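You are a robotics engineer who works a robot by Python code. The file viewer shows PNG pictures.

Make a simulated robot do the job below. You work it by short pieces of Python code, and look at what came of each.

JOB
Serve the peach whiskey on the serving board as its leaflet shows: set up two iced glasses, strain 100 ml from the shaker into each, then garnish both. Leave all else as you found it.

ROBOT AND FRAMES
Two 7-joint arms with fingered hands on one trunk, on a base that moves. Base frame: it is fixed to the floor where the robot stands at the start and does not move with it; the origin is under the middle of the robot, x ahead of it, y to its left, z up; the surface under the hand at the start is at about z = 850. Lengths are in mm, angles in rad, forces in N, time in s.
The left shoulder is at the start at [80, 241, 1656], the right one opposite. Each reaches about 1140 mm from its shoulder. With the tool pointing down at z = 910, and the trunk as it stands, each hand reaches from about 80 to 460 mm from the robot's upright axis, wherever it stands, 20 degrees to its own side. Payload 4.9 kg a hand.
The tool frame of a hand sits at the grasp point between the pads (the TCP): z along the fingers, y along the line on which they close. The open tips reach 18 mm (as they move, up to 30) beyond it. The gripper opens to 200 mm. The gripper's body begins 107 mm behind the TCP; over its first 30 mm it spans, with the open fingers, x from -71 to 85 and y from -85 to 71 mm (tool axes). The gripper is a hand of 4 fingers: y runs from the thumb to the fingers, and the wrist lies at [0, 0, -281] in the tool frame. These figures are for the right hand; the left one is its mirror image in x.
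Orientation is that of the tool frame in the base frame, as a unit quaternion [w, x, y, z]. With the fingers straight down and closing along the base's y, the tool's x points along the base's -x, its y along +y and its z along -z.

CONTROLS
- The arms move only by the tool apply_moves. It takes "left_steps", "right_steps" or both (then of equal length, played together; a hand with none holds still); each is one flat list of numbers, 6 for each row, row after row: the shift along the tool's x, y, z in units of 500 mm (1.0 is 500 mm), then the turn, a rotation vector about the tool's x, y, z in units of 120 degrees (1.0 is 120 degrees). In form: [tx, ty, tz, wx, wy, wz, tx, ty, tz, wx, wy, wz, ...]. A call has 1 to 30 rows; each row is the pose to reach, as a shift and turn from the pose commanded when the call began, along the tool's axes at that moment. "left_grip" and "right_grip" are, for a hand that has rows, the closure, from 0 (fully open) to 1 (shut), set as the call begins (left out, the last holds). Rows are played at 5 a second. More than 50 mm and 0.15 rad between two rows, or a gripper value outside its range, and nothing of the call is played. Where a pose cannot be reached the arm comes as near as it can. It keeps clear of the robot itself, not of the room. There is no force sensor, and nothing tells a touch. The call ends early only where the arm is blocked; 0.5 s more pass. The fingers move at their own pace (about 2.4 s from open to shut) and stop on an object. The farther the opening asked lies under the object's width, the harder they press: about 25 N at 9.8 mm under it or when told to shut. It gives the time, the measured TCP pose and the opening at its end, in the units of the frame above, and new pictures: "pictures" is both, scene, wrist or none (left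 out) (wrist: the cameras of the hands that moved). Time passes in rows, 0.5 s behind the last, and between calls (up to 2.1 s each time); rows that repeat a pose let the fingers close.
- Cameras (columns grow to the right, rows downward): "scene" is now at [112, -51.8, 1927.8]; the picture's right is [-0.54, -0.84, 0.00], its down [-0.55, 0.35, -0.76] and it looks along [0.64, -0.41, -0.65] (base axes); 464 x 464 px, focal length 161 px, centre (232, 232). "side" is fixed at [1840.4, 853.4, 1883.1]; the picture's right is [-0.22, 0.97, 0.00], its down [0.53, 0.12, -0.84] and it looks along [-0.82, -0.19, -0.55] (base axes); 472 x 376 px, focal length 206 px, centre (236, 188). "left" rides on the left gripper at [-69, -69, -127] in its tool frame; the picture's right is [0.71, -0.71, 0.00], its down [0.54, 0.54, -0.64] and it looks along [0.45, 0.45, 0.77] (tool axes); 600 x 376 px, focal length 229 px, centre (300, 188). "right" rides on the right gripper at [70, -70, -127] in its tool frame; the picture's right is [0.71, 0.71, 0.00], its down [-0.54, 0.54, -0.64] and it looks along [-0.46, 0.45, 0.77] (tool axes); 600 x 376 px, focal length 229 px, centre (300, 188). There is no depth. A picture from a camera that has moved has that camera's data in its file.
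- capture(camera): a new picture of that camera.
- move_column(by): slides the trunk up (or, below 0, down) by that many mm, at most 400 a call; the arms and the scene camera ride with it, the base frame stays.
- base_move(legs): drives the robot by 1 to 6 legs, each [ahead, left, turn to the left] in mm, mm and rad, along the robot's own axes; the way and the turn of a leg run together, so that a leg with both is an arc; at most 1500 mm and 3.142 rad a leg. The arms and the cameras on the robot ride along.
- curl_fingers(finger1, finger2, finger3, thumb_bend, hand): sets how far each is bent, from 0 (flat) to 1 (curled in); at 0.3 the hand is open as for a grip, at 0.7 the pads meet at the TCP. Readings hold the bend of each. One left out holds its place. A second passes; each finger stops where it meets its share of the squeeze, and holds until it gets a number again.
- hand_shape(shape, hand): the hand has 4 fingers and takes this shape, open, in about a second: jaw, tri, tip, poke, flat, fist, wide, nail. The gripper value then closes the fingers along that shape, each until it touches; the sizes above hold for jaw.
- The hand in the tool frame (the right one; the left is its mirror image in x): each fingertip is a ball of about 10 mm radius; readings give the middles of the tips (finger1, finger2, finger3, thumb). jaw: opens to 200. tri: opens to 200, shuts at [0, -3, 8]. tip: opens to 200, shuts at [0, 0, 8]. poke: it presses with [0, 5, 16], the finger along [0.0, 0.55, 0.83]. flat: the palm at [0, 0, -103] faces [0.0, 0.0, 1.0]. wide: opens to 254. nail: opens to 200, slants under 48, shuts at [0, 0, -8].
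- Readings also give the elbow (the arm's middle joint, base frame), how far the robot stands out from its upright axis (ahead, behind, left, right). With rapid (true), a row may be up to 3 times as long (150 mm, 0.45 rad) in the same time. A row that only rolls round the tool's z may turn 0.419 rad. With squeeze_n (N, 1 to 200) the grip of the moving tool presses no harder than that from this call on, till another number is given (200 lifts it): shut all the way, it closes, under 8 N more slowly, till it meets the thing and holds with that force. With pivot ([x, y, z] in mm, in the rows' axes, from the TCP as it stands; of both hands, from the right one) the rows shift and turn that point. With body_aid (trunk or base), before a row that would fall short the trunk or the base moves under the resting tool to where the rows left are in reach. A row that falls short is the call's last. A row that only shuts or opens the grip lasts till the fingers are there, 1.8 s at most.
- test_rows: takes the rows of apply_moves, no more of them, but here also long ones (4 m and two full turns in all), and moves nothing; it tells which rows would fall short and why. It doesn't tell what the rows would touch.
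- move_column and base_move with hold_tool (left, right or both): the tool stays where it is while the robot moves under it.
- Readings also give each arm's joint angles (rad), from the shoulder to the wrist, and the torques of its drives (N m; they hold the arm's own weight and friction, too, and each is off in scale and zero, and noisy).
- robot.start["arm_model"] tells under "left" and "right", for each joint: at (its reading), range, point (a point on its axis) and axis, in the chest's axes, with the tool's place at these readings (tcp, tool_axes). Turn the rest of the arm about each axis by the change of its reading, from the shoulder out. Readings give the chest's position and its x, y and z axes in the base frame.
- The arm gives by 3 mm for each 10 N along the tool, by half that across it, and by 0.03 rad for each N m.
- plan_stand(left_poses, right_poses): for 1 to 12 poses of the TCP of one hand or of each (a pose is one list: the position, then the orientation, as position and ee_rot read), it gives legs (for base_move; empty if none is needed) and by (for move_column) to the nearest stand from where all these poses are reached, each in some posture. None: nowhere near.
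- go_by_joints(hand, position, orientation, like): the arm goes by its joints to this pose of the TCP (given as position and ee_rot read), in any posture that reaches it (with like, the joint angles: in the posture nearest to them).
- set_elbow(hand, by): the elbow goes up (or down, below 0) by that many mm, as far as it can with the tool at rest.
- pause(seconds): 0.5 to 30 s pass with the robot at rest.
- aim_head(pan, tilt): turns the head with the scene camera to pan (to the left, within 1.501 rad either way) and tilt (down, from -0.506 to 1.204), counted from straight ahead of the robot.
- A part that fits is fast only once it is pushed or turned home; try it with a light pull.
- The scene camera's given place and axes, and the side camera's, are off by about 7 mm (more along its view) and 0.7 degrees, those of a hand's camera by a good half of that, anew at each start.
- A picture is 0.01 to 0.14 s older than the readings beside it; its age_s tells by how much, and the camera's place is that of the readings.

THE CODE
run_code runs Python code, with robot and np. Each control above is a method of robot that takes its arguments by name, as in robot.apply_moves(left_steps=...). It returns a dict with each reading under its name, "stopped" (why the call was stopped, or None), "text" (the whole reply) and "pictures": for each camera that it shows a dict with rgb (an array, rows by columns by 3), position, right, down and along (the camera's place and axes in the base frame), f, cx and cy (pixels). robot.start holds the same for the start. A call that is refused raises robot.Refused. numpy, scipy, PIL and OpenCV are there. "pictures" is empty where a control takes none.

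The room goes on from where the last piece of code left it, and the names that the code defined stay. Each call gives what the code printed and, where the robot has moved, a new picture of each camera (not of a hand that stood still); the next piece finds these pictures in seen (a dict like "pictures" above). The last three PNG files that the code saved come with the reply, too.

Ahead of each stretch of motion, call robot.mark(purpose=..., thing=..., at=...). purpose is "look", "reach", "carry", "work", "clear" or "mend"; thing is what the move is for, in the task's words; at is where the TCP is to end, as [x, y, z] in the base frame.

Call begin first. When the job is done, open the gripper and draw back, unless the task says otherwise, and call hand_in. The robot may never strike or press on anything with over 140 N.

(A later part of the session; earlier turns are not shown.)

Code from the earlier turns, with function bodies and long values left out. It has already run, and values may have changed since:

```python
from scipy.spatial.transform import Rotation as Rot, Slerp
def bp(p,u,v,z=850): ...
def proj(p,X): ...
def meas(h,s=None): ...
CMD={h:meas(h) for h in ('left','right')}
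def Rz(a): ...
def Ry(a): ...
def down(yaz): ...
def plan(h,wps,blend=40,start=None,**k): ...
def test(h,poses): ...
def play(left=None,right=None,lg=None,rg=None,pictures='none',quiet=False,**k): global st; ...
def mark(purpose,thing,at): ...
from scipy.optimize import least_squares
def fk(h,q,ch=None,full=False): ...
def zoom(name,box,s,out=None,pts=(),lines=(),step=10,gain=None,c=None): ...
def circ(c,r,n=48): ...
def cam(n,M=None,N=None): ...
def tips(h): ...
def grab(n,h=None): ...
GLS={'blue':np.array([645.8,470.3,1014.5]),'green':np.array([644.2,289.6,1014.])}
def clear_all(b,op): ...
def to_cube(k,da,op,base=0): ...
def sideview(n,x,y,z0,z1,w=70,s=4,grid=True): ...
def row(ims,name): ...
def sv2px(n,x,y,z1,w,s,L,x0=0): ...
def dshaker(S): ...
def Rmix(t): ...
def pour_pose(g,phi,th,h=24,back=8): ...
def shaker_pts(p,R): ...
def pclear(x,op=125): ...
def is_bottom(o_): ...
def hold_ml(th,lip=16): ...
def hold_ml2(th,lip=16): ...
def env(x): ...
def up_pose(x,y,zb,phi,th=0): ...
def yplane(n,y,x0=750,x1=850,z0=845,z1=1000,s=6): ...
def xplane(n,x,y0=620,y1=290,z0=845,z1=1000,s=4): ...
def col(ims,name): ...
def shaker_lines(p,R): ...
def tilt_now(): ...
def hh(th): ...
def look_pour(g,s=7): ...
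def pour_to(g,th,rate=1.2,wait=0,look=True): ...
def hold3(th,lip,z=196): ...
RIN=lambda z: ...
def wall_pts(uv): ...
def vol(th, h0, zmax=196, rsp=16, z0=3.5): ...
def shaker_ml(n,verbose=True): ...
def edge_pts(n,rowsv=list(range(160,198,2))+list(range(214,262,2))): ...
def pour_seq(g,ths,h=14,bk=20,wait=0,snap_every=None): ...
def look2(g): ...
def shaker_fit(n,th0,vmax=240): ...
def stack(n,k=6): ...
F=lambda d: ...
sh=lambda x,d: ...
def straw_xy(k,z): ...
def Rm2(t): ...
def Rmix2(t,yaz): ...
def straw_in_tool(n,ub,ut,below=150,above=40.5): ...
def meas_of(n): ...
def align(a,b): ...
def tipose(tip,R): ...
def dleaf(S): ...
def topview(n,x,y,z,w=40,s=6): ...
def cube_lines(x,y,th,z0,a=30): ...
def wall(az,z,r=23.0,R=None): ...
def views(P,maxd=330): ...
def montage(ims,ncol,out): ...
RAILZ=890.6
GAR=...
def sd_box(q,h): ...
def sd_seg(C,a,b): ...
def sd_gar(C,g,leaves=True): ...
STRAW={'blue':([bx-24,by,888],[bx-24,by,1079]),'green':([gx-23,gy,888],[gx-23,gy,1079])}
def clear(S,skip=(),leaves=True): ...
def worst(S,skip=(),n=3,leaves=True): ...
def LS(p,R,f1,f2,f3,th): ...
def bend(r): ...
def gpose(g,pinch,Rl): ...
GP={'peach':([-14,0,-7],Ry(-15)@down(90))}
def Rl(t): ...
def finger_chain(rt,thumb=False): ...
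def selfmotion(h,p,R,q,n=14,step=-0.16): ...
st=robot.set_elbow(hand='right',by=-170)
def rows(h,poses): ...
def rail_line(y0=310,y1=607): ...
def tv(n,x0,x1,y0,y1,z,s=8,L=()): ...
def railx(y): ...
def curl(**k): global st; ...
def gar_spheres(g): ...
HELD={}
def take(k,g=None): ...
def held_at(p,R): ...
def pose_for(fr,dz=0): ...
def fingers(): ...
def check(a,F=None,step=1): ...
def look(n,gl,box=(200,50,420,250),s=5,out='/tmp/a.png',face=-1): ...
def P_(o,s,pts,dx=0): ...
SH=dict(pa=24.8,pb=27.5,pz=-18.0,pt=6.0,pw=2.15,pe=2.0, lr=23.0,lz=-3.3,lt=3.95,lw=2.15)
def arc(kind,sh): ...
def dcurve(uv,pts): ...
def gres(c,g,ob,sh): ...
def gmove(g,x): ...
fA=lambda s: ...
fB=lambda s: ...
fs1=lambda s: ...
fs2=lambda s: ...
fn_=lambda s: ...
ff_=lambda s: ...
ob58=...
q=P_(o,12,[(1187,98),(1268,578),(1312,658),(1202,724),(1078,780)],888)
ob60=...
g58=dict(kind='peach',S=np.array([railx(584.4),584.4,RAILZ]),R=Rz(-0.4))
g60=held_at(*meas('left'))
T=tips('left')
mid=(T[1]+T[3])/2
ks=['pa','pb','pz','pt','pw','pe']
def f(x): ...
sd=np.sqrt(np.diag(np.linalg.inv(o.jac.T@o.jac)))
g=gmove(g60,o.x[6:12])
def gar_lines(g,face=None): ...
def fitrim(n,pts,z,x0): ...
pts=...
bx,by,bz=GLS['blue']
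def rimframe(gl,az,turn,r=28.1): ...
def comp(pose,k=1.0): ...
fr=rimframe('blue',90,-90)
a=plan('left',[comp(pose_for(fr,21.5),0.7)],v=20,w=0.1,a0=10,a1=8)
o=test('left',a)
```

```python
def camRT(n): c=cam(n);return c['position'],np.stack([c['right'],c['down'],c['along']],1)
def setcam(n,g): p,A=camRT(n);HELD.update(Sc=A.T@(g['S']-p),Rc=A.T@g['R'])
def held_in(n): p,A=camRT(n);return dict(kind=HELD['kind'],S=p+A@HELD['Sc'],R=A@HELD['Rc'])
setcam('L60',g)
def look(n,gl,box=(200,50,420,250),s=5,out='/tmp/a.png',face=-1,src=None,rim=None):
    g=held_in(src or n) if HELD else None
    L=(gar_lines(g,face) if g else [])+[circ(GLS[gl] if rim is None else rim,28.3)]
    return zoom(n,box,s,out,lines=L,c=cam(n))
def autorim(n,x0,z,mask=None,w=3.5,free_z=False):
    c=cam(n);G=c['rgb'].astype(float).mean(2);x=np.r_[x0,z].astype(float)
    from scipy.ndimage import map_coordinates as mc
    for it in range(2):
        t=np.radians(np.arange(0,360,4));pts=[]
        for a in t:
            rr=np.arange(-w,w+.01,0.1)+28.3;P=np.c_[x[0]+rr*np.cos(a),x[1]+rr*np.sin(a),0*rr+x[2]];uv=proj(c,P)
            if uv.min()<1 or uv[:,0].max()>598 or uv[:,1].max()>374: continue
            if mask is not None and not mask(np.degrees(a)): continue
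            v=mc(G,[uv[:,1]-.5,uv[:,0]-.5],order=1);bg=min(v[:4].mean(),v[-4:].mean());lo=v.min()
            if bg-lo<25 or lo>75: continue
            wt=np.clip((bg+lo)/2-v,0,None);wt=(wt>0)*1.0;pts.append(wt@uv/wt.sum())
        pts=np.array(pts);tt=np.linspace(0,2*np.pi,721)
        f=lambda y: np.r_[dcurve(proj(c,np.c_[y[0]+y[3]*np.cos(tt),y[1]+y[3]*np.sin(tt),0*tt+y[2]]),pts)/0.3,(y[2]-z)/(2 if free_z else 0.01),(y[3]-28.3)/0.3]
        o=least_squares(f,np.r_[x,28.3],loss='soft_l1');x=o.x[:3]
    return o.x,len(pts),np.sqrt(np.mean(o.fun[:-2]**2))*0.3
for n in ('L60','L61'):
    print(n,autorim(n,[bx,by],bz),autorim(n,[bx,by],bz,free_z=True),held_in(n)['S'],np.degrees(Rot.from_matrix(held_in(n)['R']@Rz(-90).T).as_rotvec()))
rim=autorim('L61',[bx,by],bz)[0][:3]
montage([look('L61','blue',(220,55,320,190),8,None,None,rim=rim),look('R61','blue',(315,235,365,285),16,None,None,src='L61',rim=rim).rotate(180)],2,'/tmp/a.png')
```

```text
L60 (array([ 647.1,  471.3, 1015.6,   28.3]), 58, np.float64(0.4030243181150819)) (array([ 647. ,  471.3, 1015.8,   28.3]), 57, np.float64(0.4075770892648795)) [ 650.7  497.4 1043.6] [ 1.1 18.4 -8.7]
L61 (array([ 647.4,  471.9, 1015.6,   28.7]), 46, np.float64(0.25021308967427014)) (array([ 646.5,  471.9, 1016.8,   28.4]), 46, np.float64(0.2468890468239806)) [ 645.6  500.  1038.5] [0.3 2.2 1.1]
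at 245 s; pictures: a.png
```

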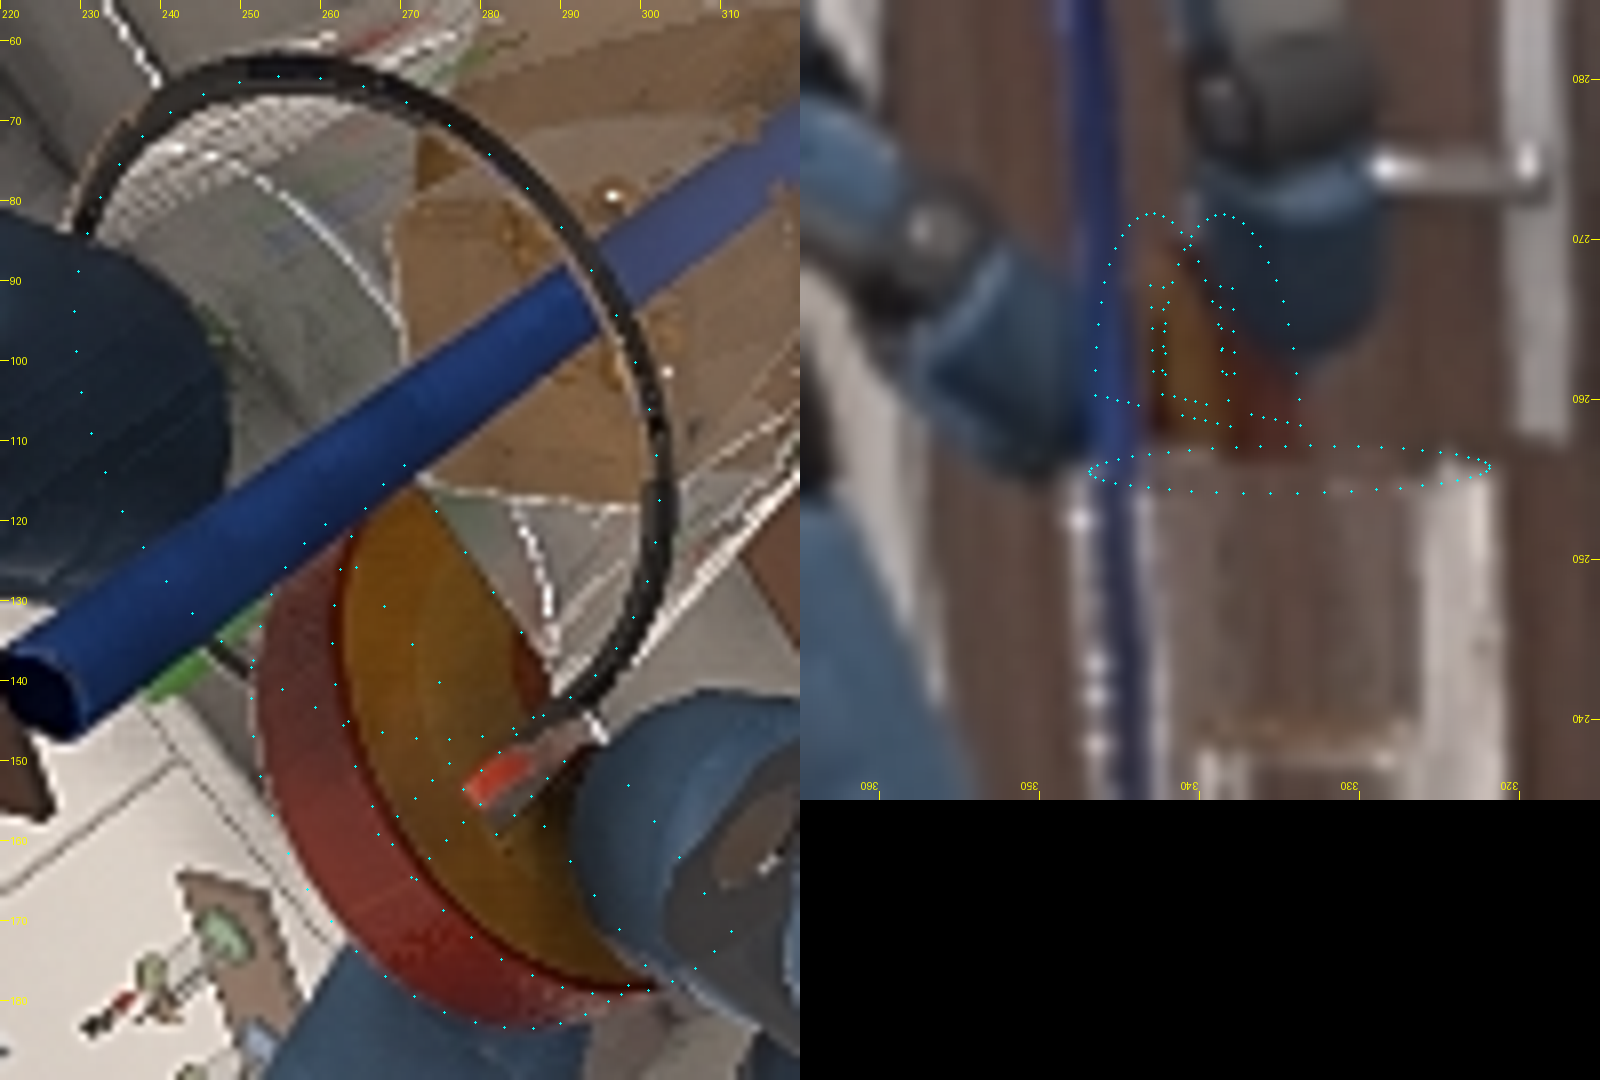

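```python
p0,R0=CMD['left'];d=np.array([0.5,0,0])
a=[(p0+d+[0,0,-z],R0) for z in (2.5,6.5,11,15.5,19,21.5,22.7)]
mark('work','peach slice',a[-1][0])
tq0=np.array(st['left_joint torques'])
play(left=a,pictures='wrist');grab('L62');grab('R62');print(st['left_fingertips'],np.array(st['left_joint torques'])-tq0)
r_=autorim('L62',[bx,by],1016.8,free_z=True);rim=r_[0][:3];print(r_,held_in('L62')['S']-rim)
montage([look('L62','blue',(220,65,330,195),8,None,None,rim=rim),look('R62','blue',(315,230,365,280),16,None,None,src='L62',rim=rim).rotate(180)],2,'/tmp/a.png')
```

```text
left at [ 638.6  517.  1012.7] err [ 2.1  0.  -0.2] rot err(deg) [0.3 0.1 0.2] open 40.5 fingers q [0.27, -0.33, -0.23, 2.12, 0.19, -1.49, 0.07] elbow [ 136.   555.  1219.8] t 246.7
[[-55.0, -0.4, 8.1], [-0.9, 19.4, 11.3], [27.8, -0.4, 7.4], [0.7, -7.1, 6.0]] [-0.3 -0.9 -0.2 -0.8 -0.  -0.2 -0. ]
(array([ 646.2,  471.8, 1016.6,   28.3]), 39, np.float64(0.26527199874514906)) [ 1.3 27.7 -2.1]
at 247 s; pictures: scene, left, side, a.png
```

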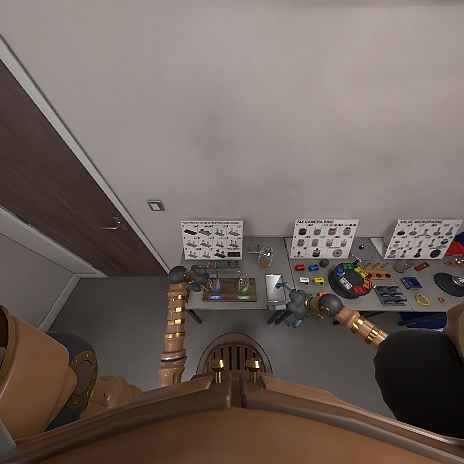

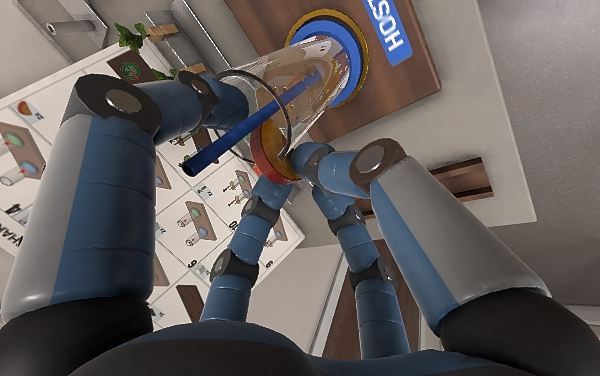

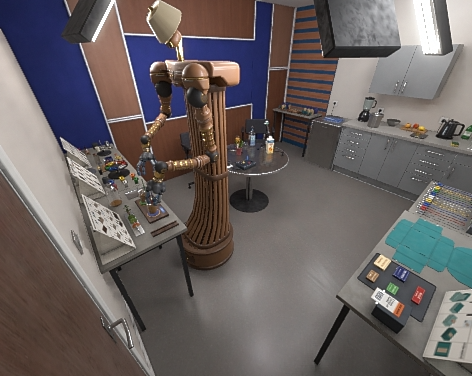

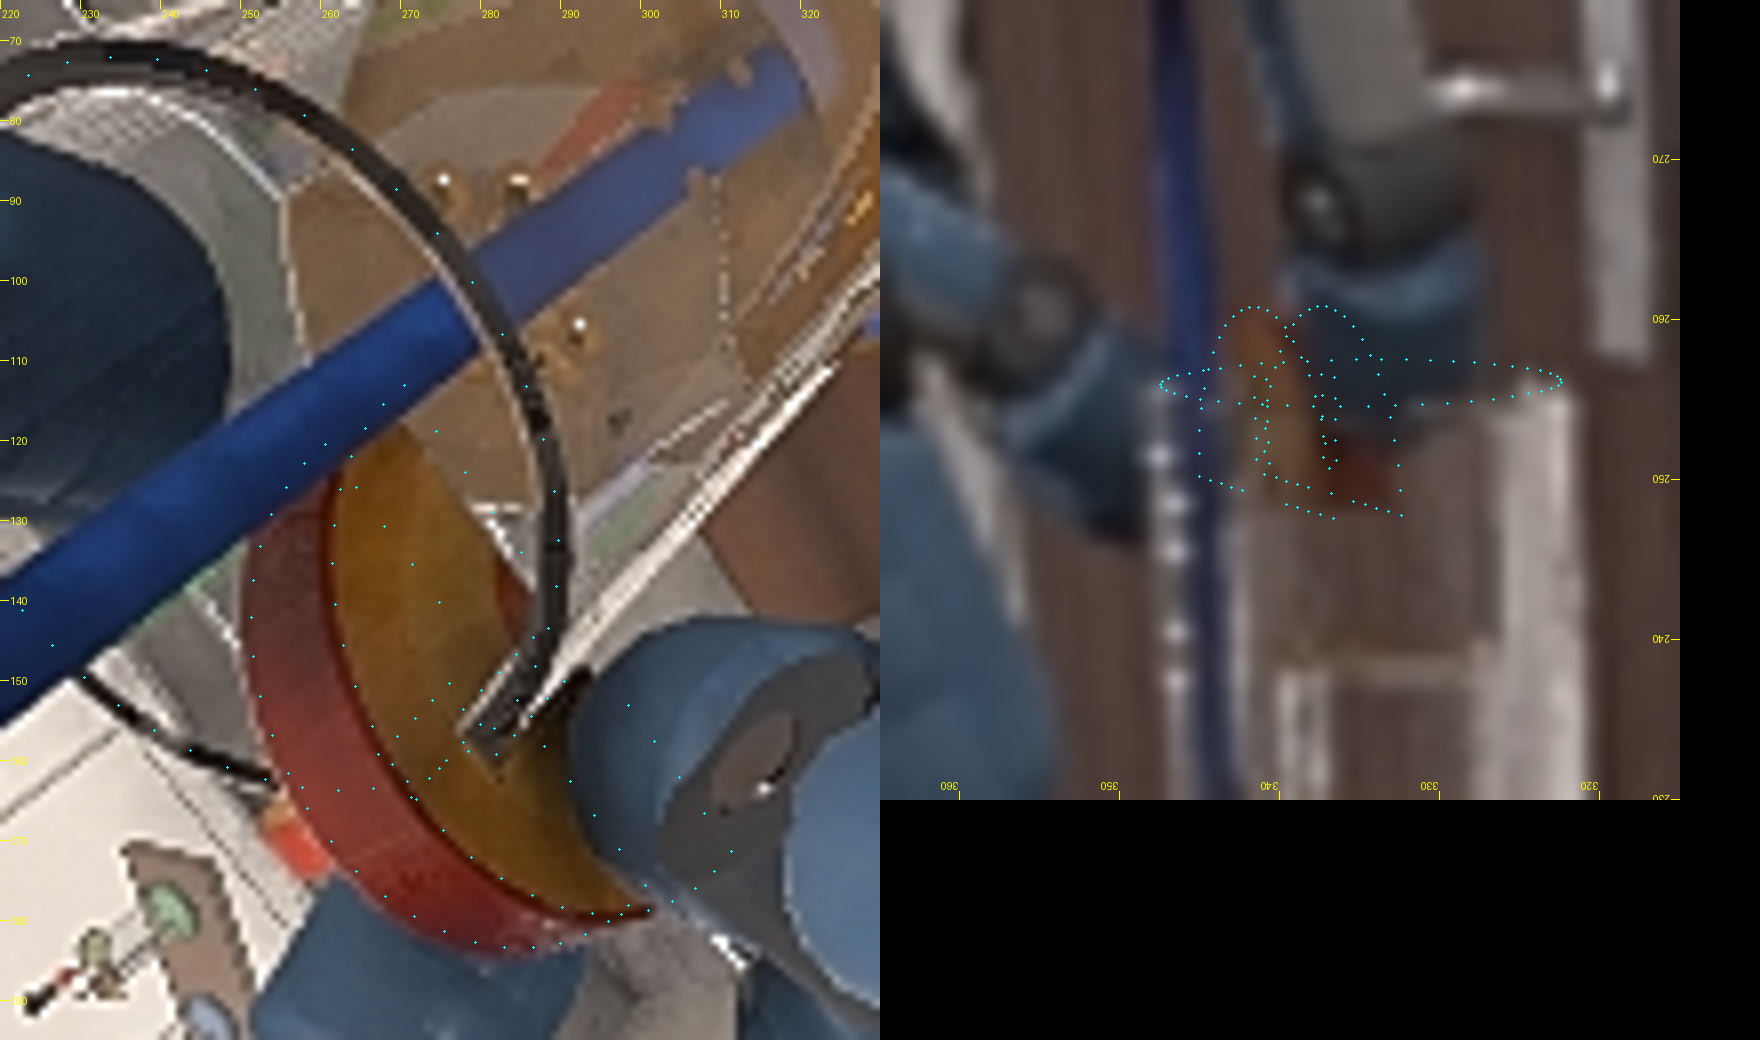

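```python
p0,R0=CMD['left']
def force(t1,t0):
    q=np.array(st['left_joint angles']);p,R,J=fk('left',q,full=True);Jm=np.array([(fk('left',q+1e-4*np.eye(7)[i])[0]-p)/1e-4 for i in range(7)])/1000
    return np.linalg.lstsq(Jm,-(np.array(t1)-np.array(t0)),rcond=None)[0]
mark('work','peach slice',p0+[0,0,-2.5])
play(left=[(p0+[0,0,-1.5],R0),(p0+[0,0,-2.5],R0)],pictures='wrist');grab('L63');print(st['left_fingertips'],force(st['left_joint torques'],tq0))
play(left=[(p0+[0,0,z],R0) for z in (0,2.5,4.5)],pictures='wrist');grab('L64');grab('R64');print(st['left_fingertips'],force(st['left_joint torques'],tq0))
ims=[]
for n in ('L62','L63','L64'):
    r_=autorim(n,[bx,by],1016.8,free_z=True);print(r_,held_in(n)['S']-r_[0][:3]);ims.append(look(n,'blue',(245,110,310,190),9,None,-1,rim=r_[0][:3]))
montage(ims,3,'/tmp/a.png')
```

```text
left at [ 635.4  516.2 1011.6] err [-1.1 -0.8  1.2] rot err(deg) [0.3 0.1 0.2] open 40.6 fingers q [0.27, -0.33, -0.23, 2.12, 0.19, -1.49, 0.07] elbow [ 134.9  553.3 1221.2] t 247.6
[[-55.0, -0.4, 8.1], [-1.6, 20.2, 12.1], [27.8, -0.4, 7.4], [0.1, -6.4, 5.3]] [-2.2  1.2  5.1]
left at [ 636.9  517.8 1018.5] err [0.3 0.8 1.1] rot err(deg) [0.3 0.1 0.3] open 40.6 fingers q [0.27, -0.33, -0.23, 2.13, 0.19, -1.5, 0.08] elbow [ 140.8  552.9 1222.2] t 248.5
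[[-55.0, -0.4, 8.1], [-1.6, 20.2, 12.1], [27.8, -0.4, 7.4], [0.1, -6.4, 5.3]] [-1.1  1.1  0.9]
(array([ 646.2,  471.8, 1016.6,   28.3]), 39, np.float64(0.26527199874514906)) [ 1.3 27.7 -2.1]
(array([ 645.6,  471.7, 1016.8,   28.3]), 40, np.float64(0.24519832611289738)) [ 0.4 27.3 -3.9]
(array([ 645.8,  472.6, 1016.7,   28.3]), 39, np.float64(0.27307865012756394)) [ 1.  27.6  2.5]
at 249 s; pictures: scene, left, side, a.png
```

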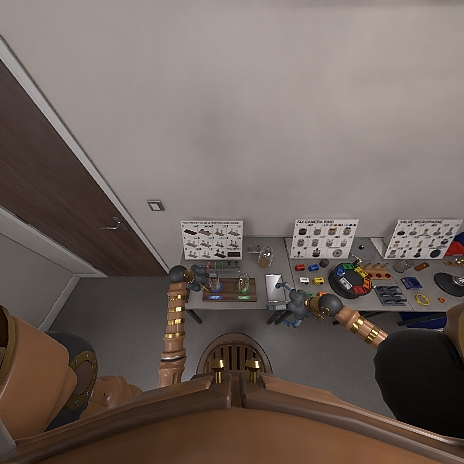

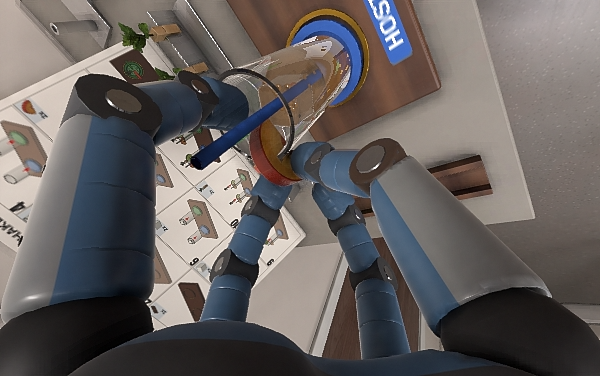

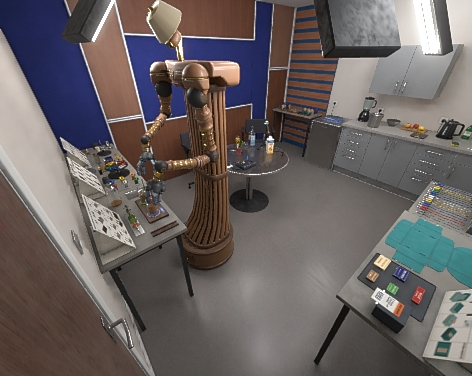

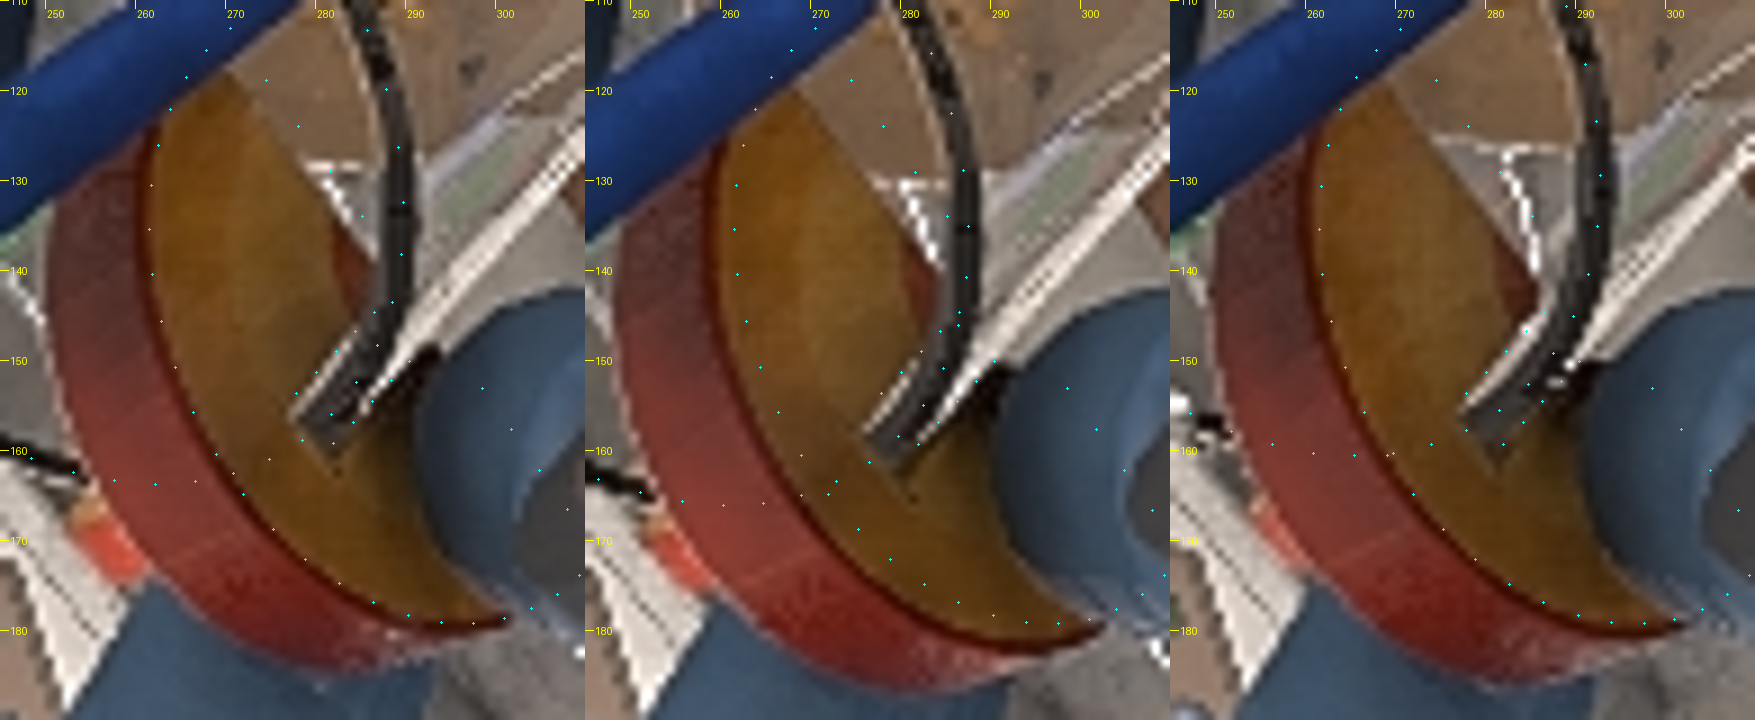

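```python
from scipy.ndimage import map_coordinates as mc
def edgefit(n,g,segs,prior=(1.5,1.0,1.5,5,5,5),w=3.0,it=3,extra=None,show_=False):
    """segs: list of (points in part frame, weight); finds the strongest colour edge along the normal"""
    c=cam(n);I=c['rgb'].astype(float);x=np.zeros(6)
    for k in range(it):
        gg=gmove(g,x);obs=[]
        for P in segs:
            uv=proj(c,gg['S']+P@gg['R'].T);t=np.gradient(uv,axis=0);t/=np.linalg.norm(t,axis=1)[:,None];nn=np.c_[t[:,1],-t[:,0]]
            s=np.arange(-w,w+.01,0.25)*(1 if k==0 else 0.6)
            for p_,u_,n_ in zip(P,uv,nn):
                q=u_+s[:,None]*n_;v=np.stack([mc(I[...,j],[q[:,1]-.5,q[:,0]-.5],order=3) for j in range(3)],1)
                chroma=v/(v.sum(1)[:,None]+40);gr=np.linalg.norm(np.gradient(chroma,axis=0),axis=1)*600+0.5*np.linalg.norm(np.gradient(v,axis=0),axis=1)
                i=gr.argmax()
                if 0<i<len(s)-1: obs.append((p_,q[i],n_))
        Pp=np.array([o[0] for o in obs]);Q=np.array([o[1] for o in obs]);N=np.array([o[2] for o in obs])
        def f(y):
            h=gmove(g,y);r=((proj(c,h['S']+Pp@h['R'].T)-Q)*N).sum(1)/0.5
            return np.r_[r,y/np.array(prior),extra(h) if extra else []]
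        o=least_squares(f,x,loss='soft_l1');x=o.x
    return gmove(g,x),x,np.median(np.abs(o.fun[:len(obs)]))*0.5,Q
def peach_segs():
    A,h=arc('peach',SH);f=lambda A,s: np.c_[A[:,0],np.full(len(A),s*h),A[:,1]]
    z=np.linspace(-1.5,-10,5)
    return [f(A[70:265:10],-1),f(A[90:270:10],1),f(np.c_[np.linspace(20,8,6),np.full(6,SH['pz'])],-1),f(np.c_[np.linspace(-1.5,1.5,3),np.zeros(3)],-1)]
ims=[]
for n in ('L61','L62','L63','L64'):
    r_=autorim(n,[bx,by],1016.8,free_z=True);g0=held_in(n)
    if n=='L63': g0=gmove(g0,np.array([0,0,1.5,0,-3,0]))
    gg,x,e,Q=edgefit(n,g0,peach_segs(),prior=(2,0.5,2,3,5,3))
    print(n,np.round(x,1),round(e,2),'S-rim',gg['S']-r_[0][:3],np.degrees(Rot.from_matrix(gg['R']@Rz(-90).T).as_rotvec()))
    ims.append(zoom(n,(245,110,310,190),7,None,lines=gar_lines(gg)+[circ(r_[0][:3],28.3,120)],c=cam(n)))
montage(ims,4,'/tmp/a.png')
montage([zoom(n,(320,235,355,270),16,None).rotate(180) for n in ('R62','R64')],2,'/tmp/b.png')
```

```text
L61 [-0.1  0.  -0.8  2.7  1.   0.6] 0.14 S-rim [-0.6 28.1 20.5] [ 1.3 -0.6  1.7]
L62 [-0.1  0.1  1.1  3.4 -1.   0.5] 0.28 S-rim [ 1.4 27.8 -1.1] [-0.8 -1.3  1.7]
L63 [-0.7 -0.   1.8  2.6  1.7  2.2] 0.23 S-rim [ 0.5 28.  -0.7] [-1.  -0.3  3.5]
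L64 [ 3.5 -0.5  1.5  3.5 15.6  2.7] 0.34 S-rim [ 0.6 24.   4. ] [16.  -1.1  3.5]
at 249 s; pictures: a.png, b.png
```

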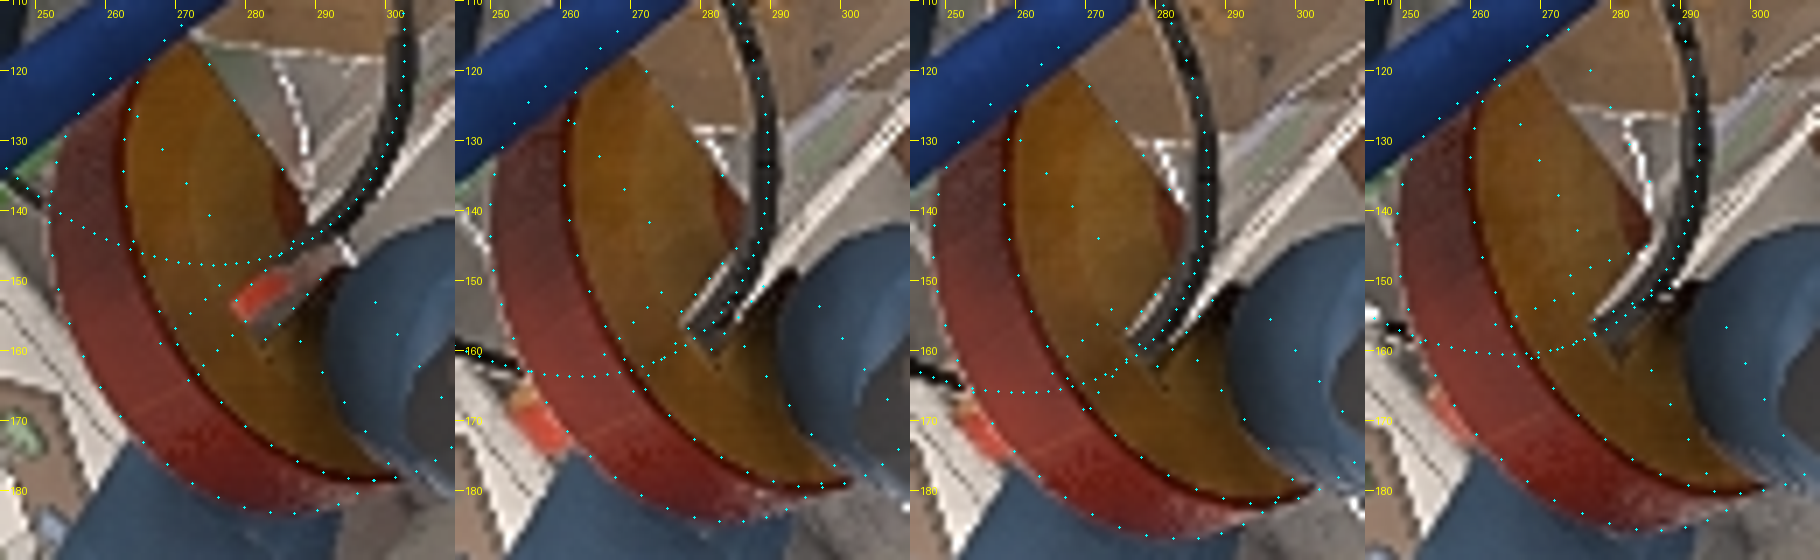

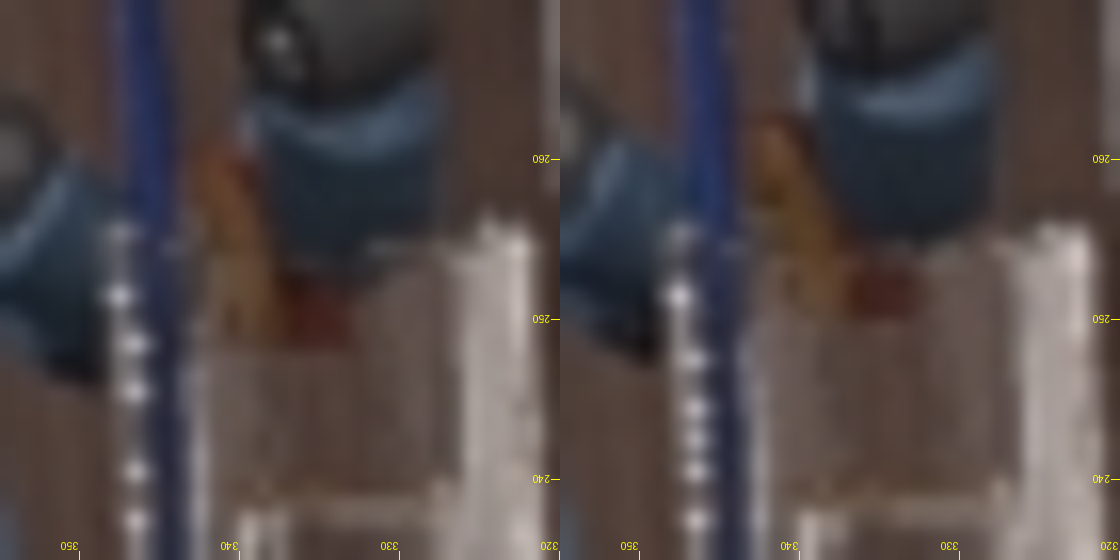

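```python
p1,R0=CMD['left']   # 4.5 above the first seat command
a=[(p1+[-0.4,0,z],R0) for z in (4,11,16,17,14,9,4,-1,-4.5,-6.3,-7)]
mark('work','peach slice',a[-1][0])
play(left=a,pictures='wrist');grab('L65');print(st['left_fingertips'],force(st['left_joint torques'],tq0))
n='L65';r_=autorim(n,[bx,by],1016.8,free_z=True);g0=gmove(held_in(n),np.array([0,0,1.5,2,-1,1]))
gg,x,e,Q=edgefit(n,g0,peach_segs(),prior=(2,0.5,2,3,5,3))
print(n,np.round(x,1),round(e,2),r_,'S-rim',gg['S']-r_[0][:3],np.degrees(Rot.from_matrix(gg['R']@Rz(-90).T).as_rotvec()))
zoom(n,(220,65,330,195),8,'/tmp/a.png',lines=gar_lines(gg)+[circ(r_[0][:3],28.3,120)],c=cam(n))
```

```text
left at [ 637.4  517.6 1011.6] err [1.3 0.6 1.2] rot err(deg) [0.2 0.  0.4] open 40.6 fingers q [0.27, -0.33, -0.22, 2.12, 0.19, -1.49, 0.07] elbow [ 135.3  551.9 1220.1] t 251.0
[[-55.0, -0.4, 8.1], [-1.6, 20.2, 12.1], [27.8, -0.4, 7.4], [-0.2, -5.7, 4.9]] [-1.   1.1  3.9]
L65 [ 0.3  0.   2.1  2.   3.2 -0.9] 0.27 (array([ 645.7,  472.6, 1016.7,   28.3]), 40, np.float64(0.24098891295715158)) S-rim [ 0.7 26.9 -0.6] [ 2.5 -1.7  1.2]
at 251 s; pictures: scene, left, side, a.png
```

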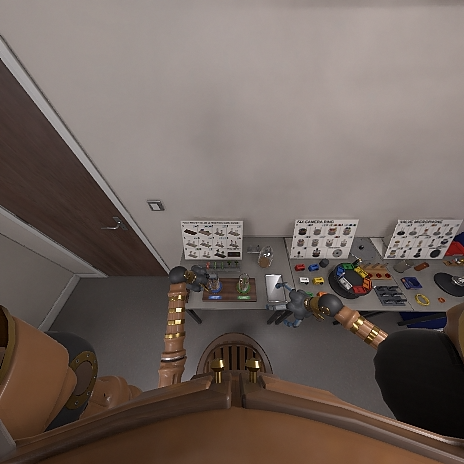

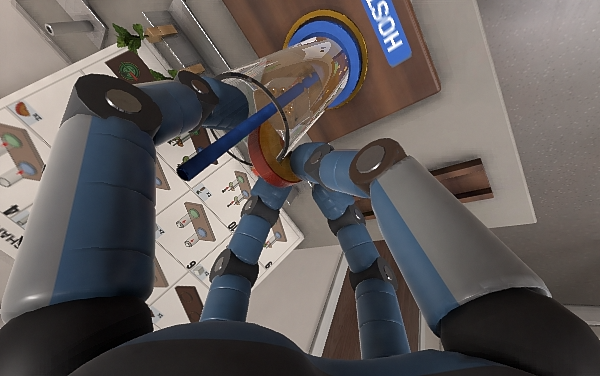

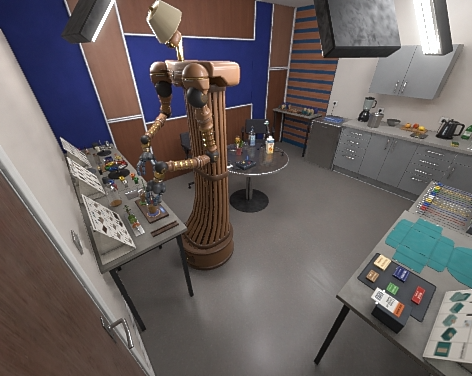

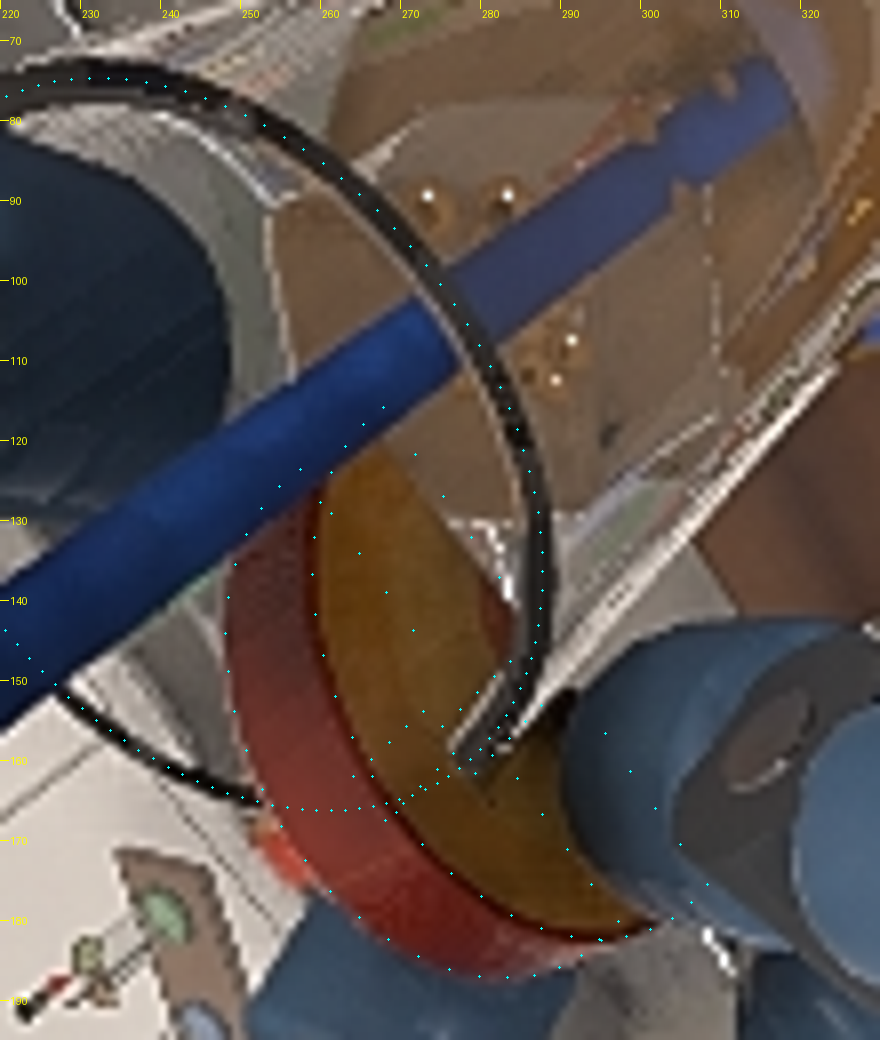

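```python
GLS['blue']=(646.0,472.0,1016.7);bx,by,bz=GLS['blue']
GAR['peachB']=dict(kind='peach',**rimframe('blue',90,-90));HELD_old=dict(HELD);HELD.clear()
GP['peach']=([-14.0,-2,-7.5],Ry(-15)@down(90))
pp,Rp=gpose(GAR['peach2'],*GP['peach']);F=(55,27,28,17.5)
print(pp,worst(LS(pp,Rp,*F),n=5))
p0,R0=CMD['left'];pre=pp+[-8,0,42]
w=[(p0+[1,2,36],R0),([700,552,1052],Rz(20)@Ry(8)@R0),([752,560,1000],Rz(-25)@Rp),(pre+[0,4,10],Rp),(pre,Rp)]
a=plan('left',w,blend=20,v=40,w=0.14,a0=10);o=test('left',a);check([(p0,R0)]+a,F)
```

```text
[776.2 532.4 890.8] lime1 1.1 rail 2.1 peach2 3.2 board 8.7 table 10.4
every row is in reach
left fingertips at the last pose, as now bent (base frame): [[978.0, -80.0, 940.0], [950.0, -33.0, 922.0], [914.0, -31.0, 918.0], [931.0, -52.0, 928.0]]
[ 636.  517. 1010.] peachB 1.9 straw_blue 2.7 | 
[ 636.  518. 1020.] peachB 2.4 blue 6.9 | 
[ 638.  519. 1038.] peachB 5.8 blue 9.5 | 
[ 654.  528. 1048.] peachB 5.5 blue 17.5 | 
[ 675.  539. 1050.] peachB 14.8 blue 27.5 | 
[ 696.  550. 1051.] peachB 32.6 blue 42.8 | 
[ 710.  553. 1042.] peachB 36.6 blue 45.5 | 
[ 721.  555. 1031.] peachB 36.2 blue 43.1 | 
[ 732.  557. 1020.] peachB 38.6 blue 41.7 | 
[ 743.  559. 1009.] blue 42.7 peachB 45.6 | 
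[753. 558. 996.] blue 45.7 peachB 56.1 | 
[758. 551. 979.] peachB 45.9 blue 47.0 | 
[762. 545. 963.] peachB 34.4 peach2 50.4 | 
[766. 540. 951.] peachB 27.6 blue 37.6 | 
[768. 535. 940.] peachB 23.6 blue 27.6 | 
[768. 532. 933.] peachB 21.3 blue 21.8 |
at 251 s; pictures: scene, side
```

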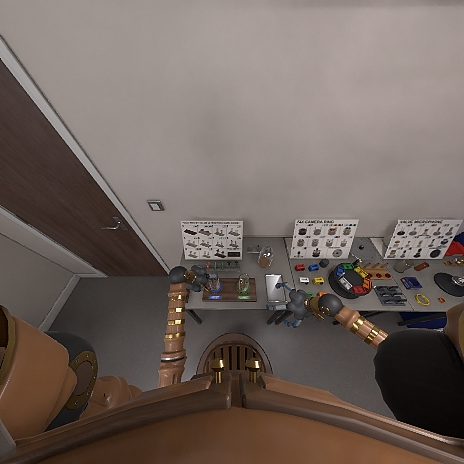

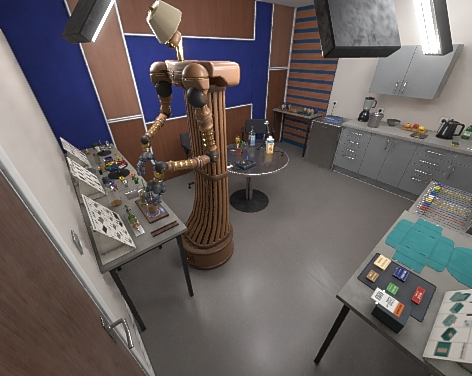

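```python
w=[(p0+[1.5,2,46],R0),([700,552,1060],Rz(20)@Ry(8)@R0),([752,560,1000],Rz(-25)@Rp),(pre+[0,4,10],Rp),(pre,Rp)]
a=plan('left',w,blend=20,v=40,w=0.14,a0=10);o=test('left',a);assert 'short' not in o['text']
print([round(min(clear(LS(p,R,*F)).values()),1) for p,R in a])
mark('clear','peach slice',w[0][0])
curl(f2=27,th=17.5);grab('L66')
mark('reach','second peach slice',pp)
play(left=a,pictures='wrist');grab('L67');grab('R67');print(st['left_fingertips'])
L=sum([gar_lines(GAR[k],-1) for k in ('peach2',)]+[gar_lines(GAR[k],1) for k in ('lime1','lime2')],[])+rail_line()
montage([zoom('L67',(220,0,440,200),5,None,lines=L,c=cam('L67')),zoom('R67',(315,230,365,290),14,None,lines=gar_lines(GAR['peachB']),c=cam('R67')).rotate(180)],2,'/tmp/a.png')
zoom('L66',(220,65,330,195),6,'/tmp/b.png')
```

```text
every row is in reach
left fingertips at the last pose, as now bent (base frame): [[978.0, -80.0, 940.0], [950.0, -33.0, 922.0], [914.0, -31.0, 918.0], [931.0, -52.0, 928.0]]
[np.float64(2.5), np.float64(7.0), np.float64(13.1), np.float64(19.2), np.float64(35.5), np.float64(41.3), np.float64(39.8), np.float64(40.4), np.float64(43.5), np.float64(45.7), np.float64(46.7), np.float64(34.8), np.float64(27.7), np.float64(23.7), np.float64(21.3)]
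curl None [[-55.0, -0.4, 8.1], [-0.6, 29.5, 10.9], [27.8, -0.4, 7.4], [0.1, -17.1, 7.8]] [0.52, 0.61, 0.63, 0.67] open 42.3 t 252.2
left at [769.2 532.7 933.6] err [1.  0.3 0.8] rot err(deg) [0.1 0.3 0. ] open 42.3 fingers q [0.24, 0.01, -0.38, 1.65, -0.03, -1.41, 1.7] elbow [ 281.9  585.5 1209.6] t 255.6
[[-55.0, -0.4, 8.1], [-0.4, 27.4, 7.8], [27.8, -0.4, 7.4], [0.1, -17.1, 7.8]]
at 256 s; pictures: scene, left, side, b.png
```

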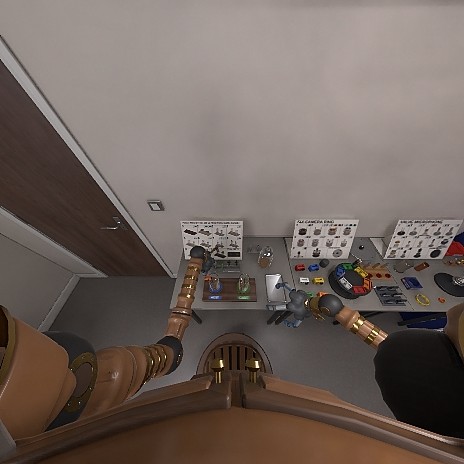

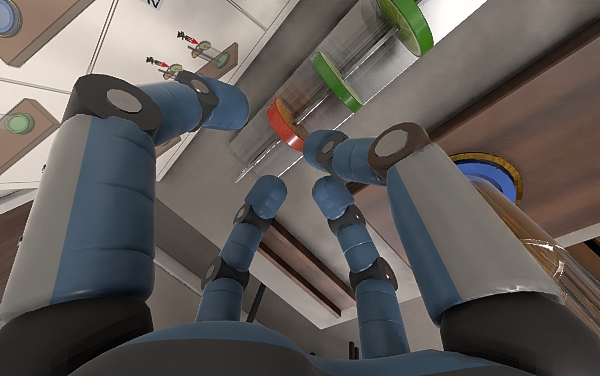

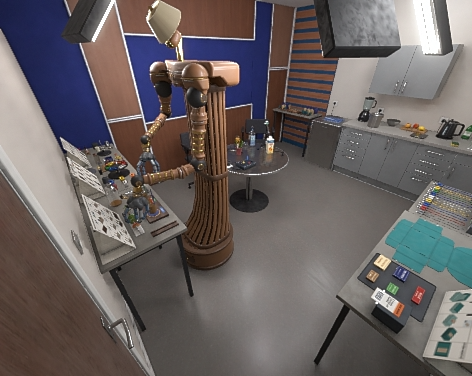

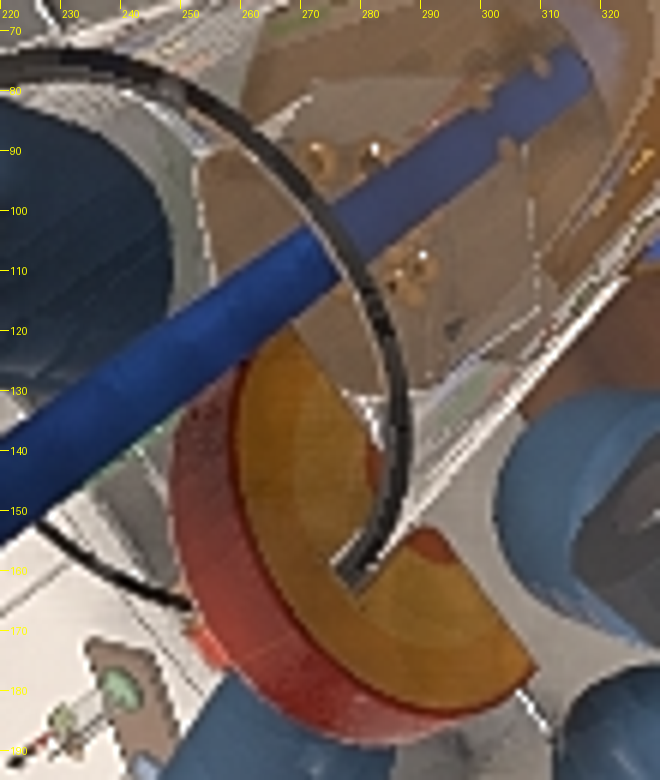

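```python
zoom('L67',(220,0,440,200),5,'/tmp/c1.png',lines=L,c=cam('L67'))
zoom('R67',(310,230,365,290),14,None,lines=gar_lines(GAR['peachB']),c=cam('R67')).rotate(180).save('/tmp/c2.png')
tv('L67',760,825,420,560,RAILZ,10).save('/tmp/c3.png')
```

```text
at 256 s; pictures: c1.png, c2.png, c3.png
```

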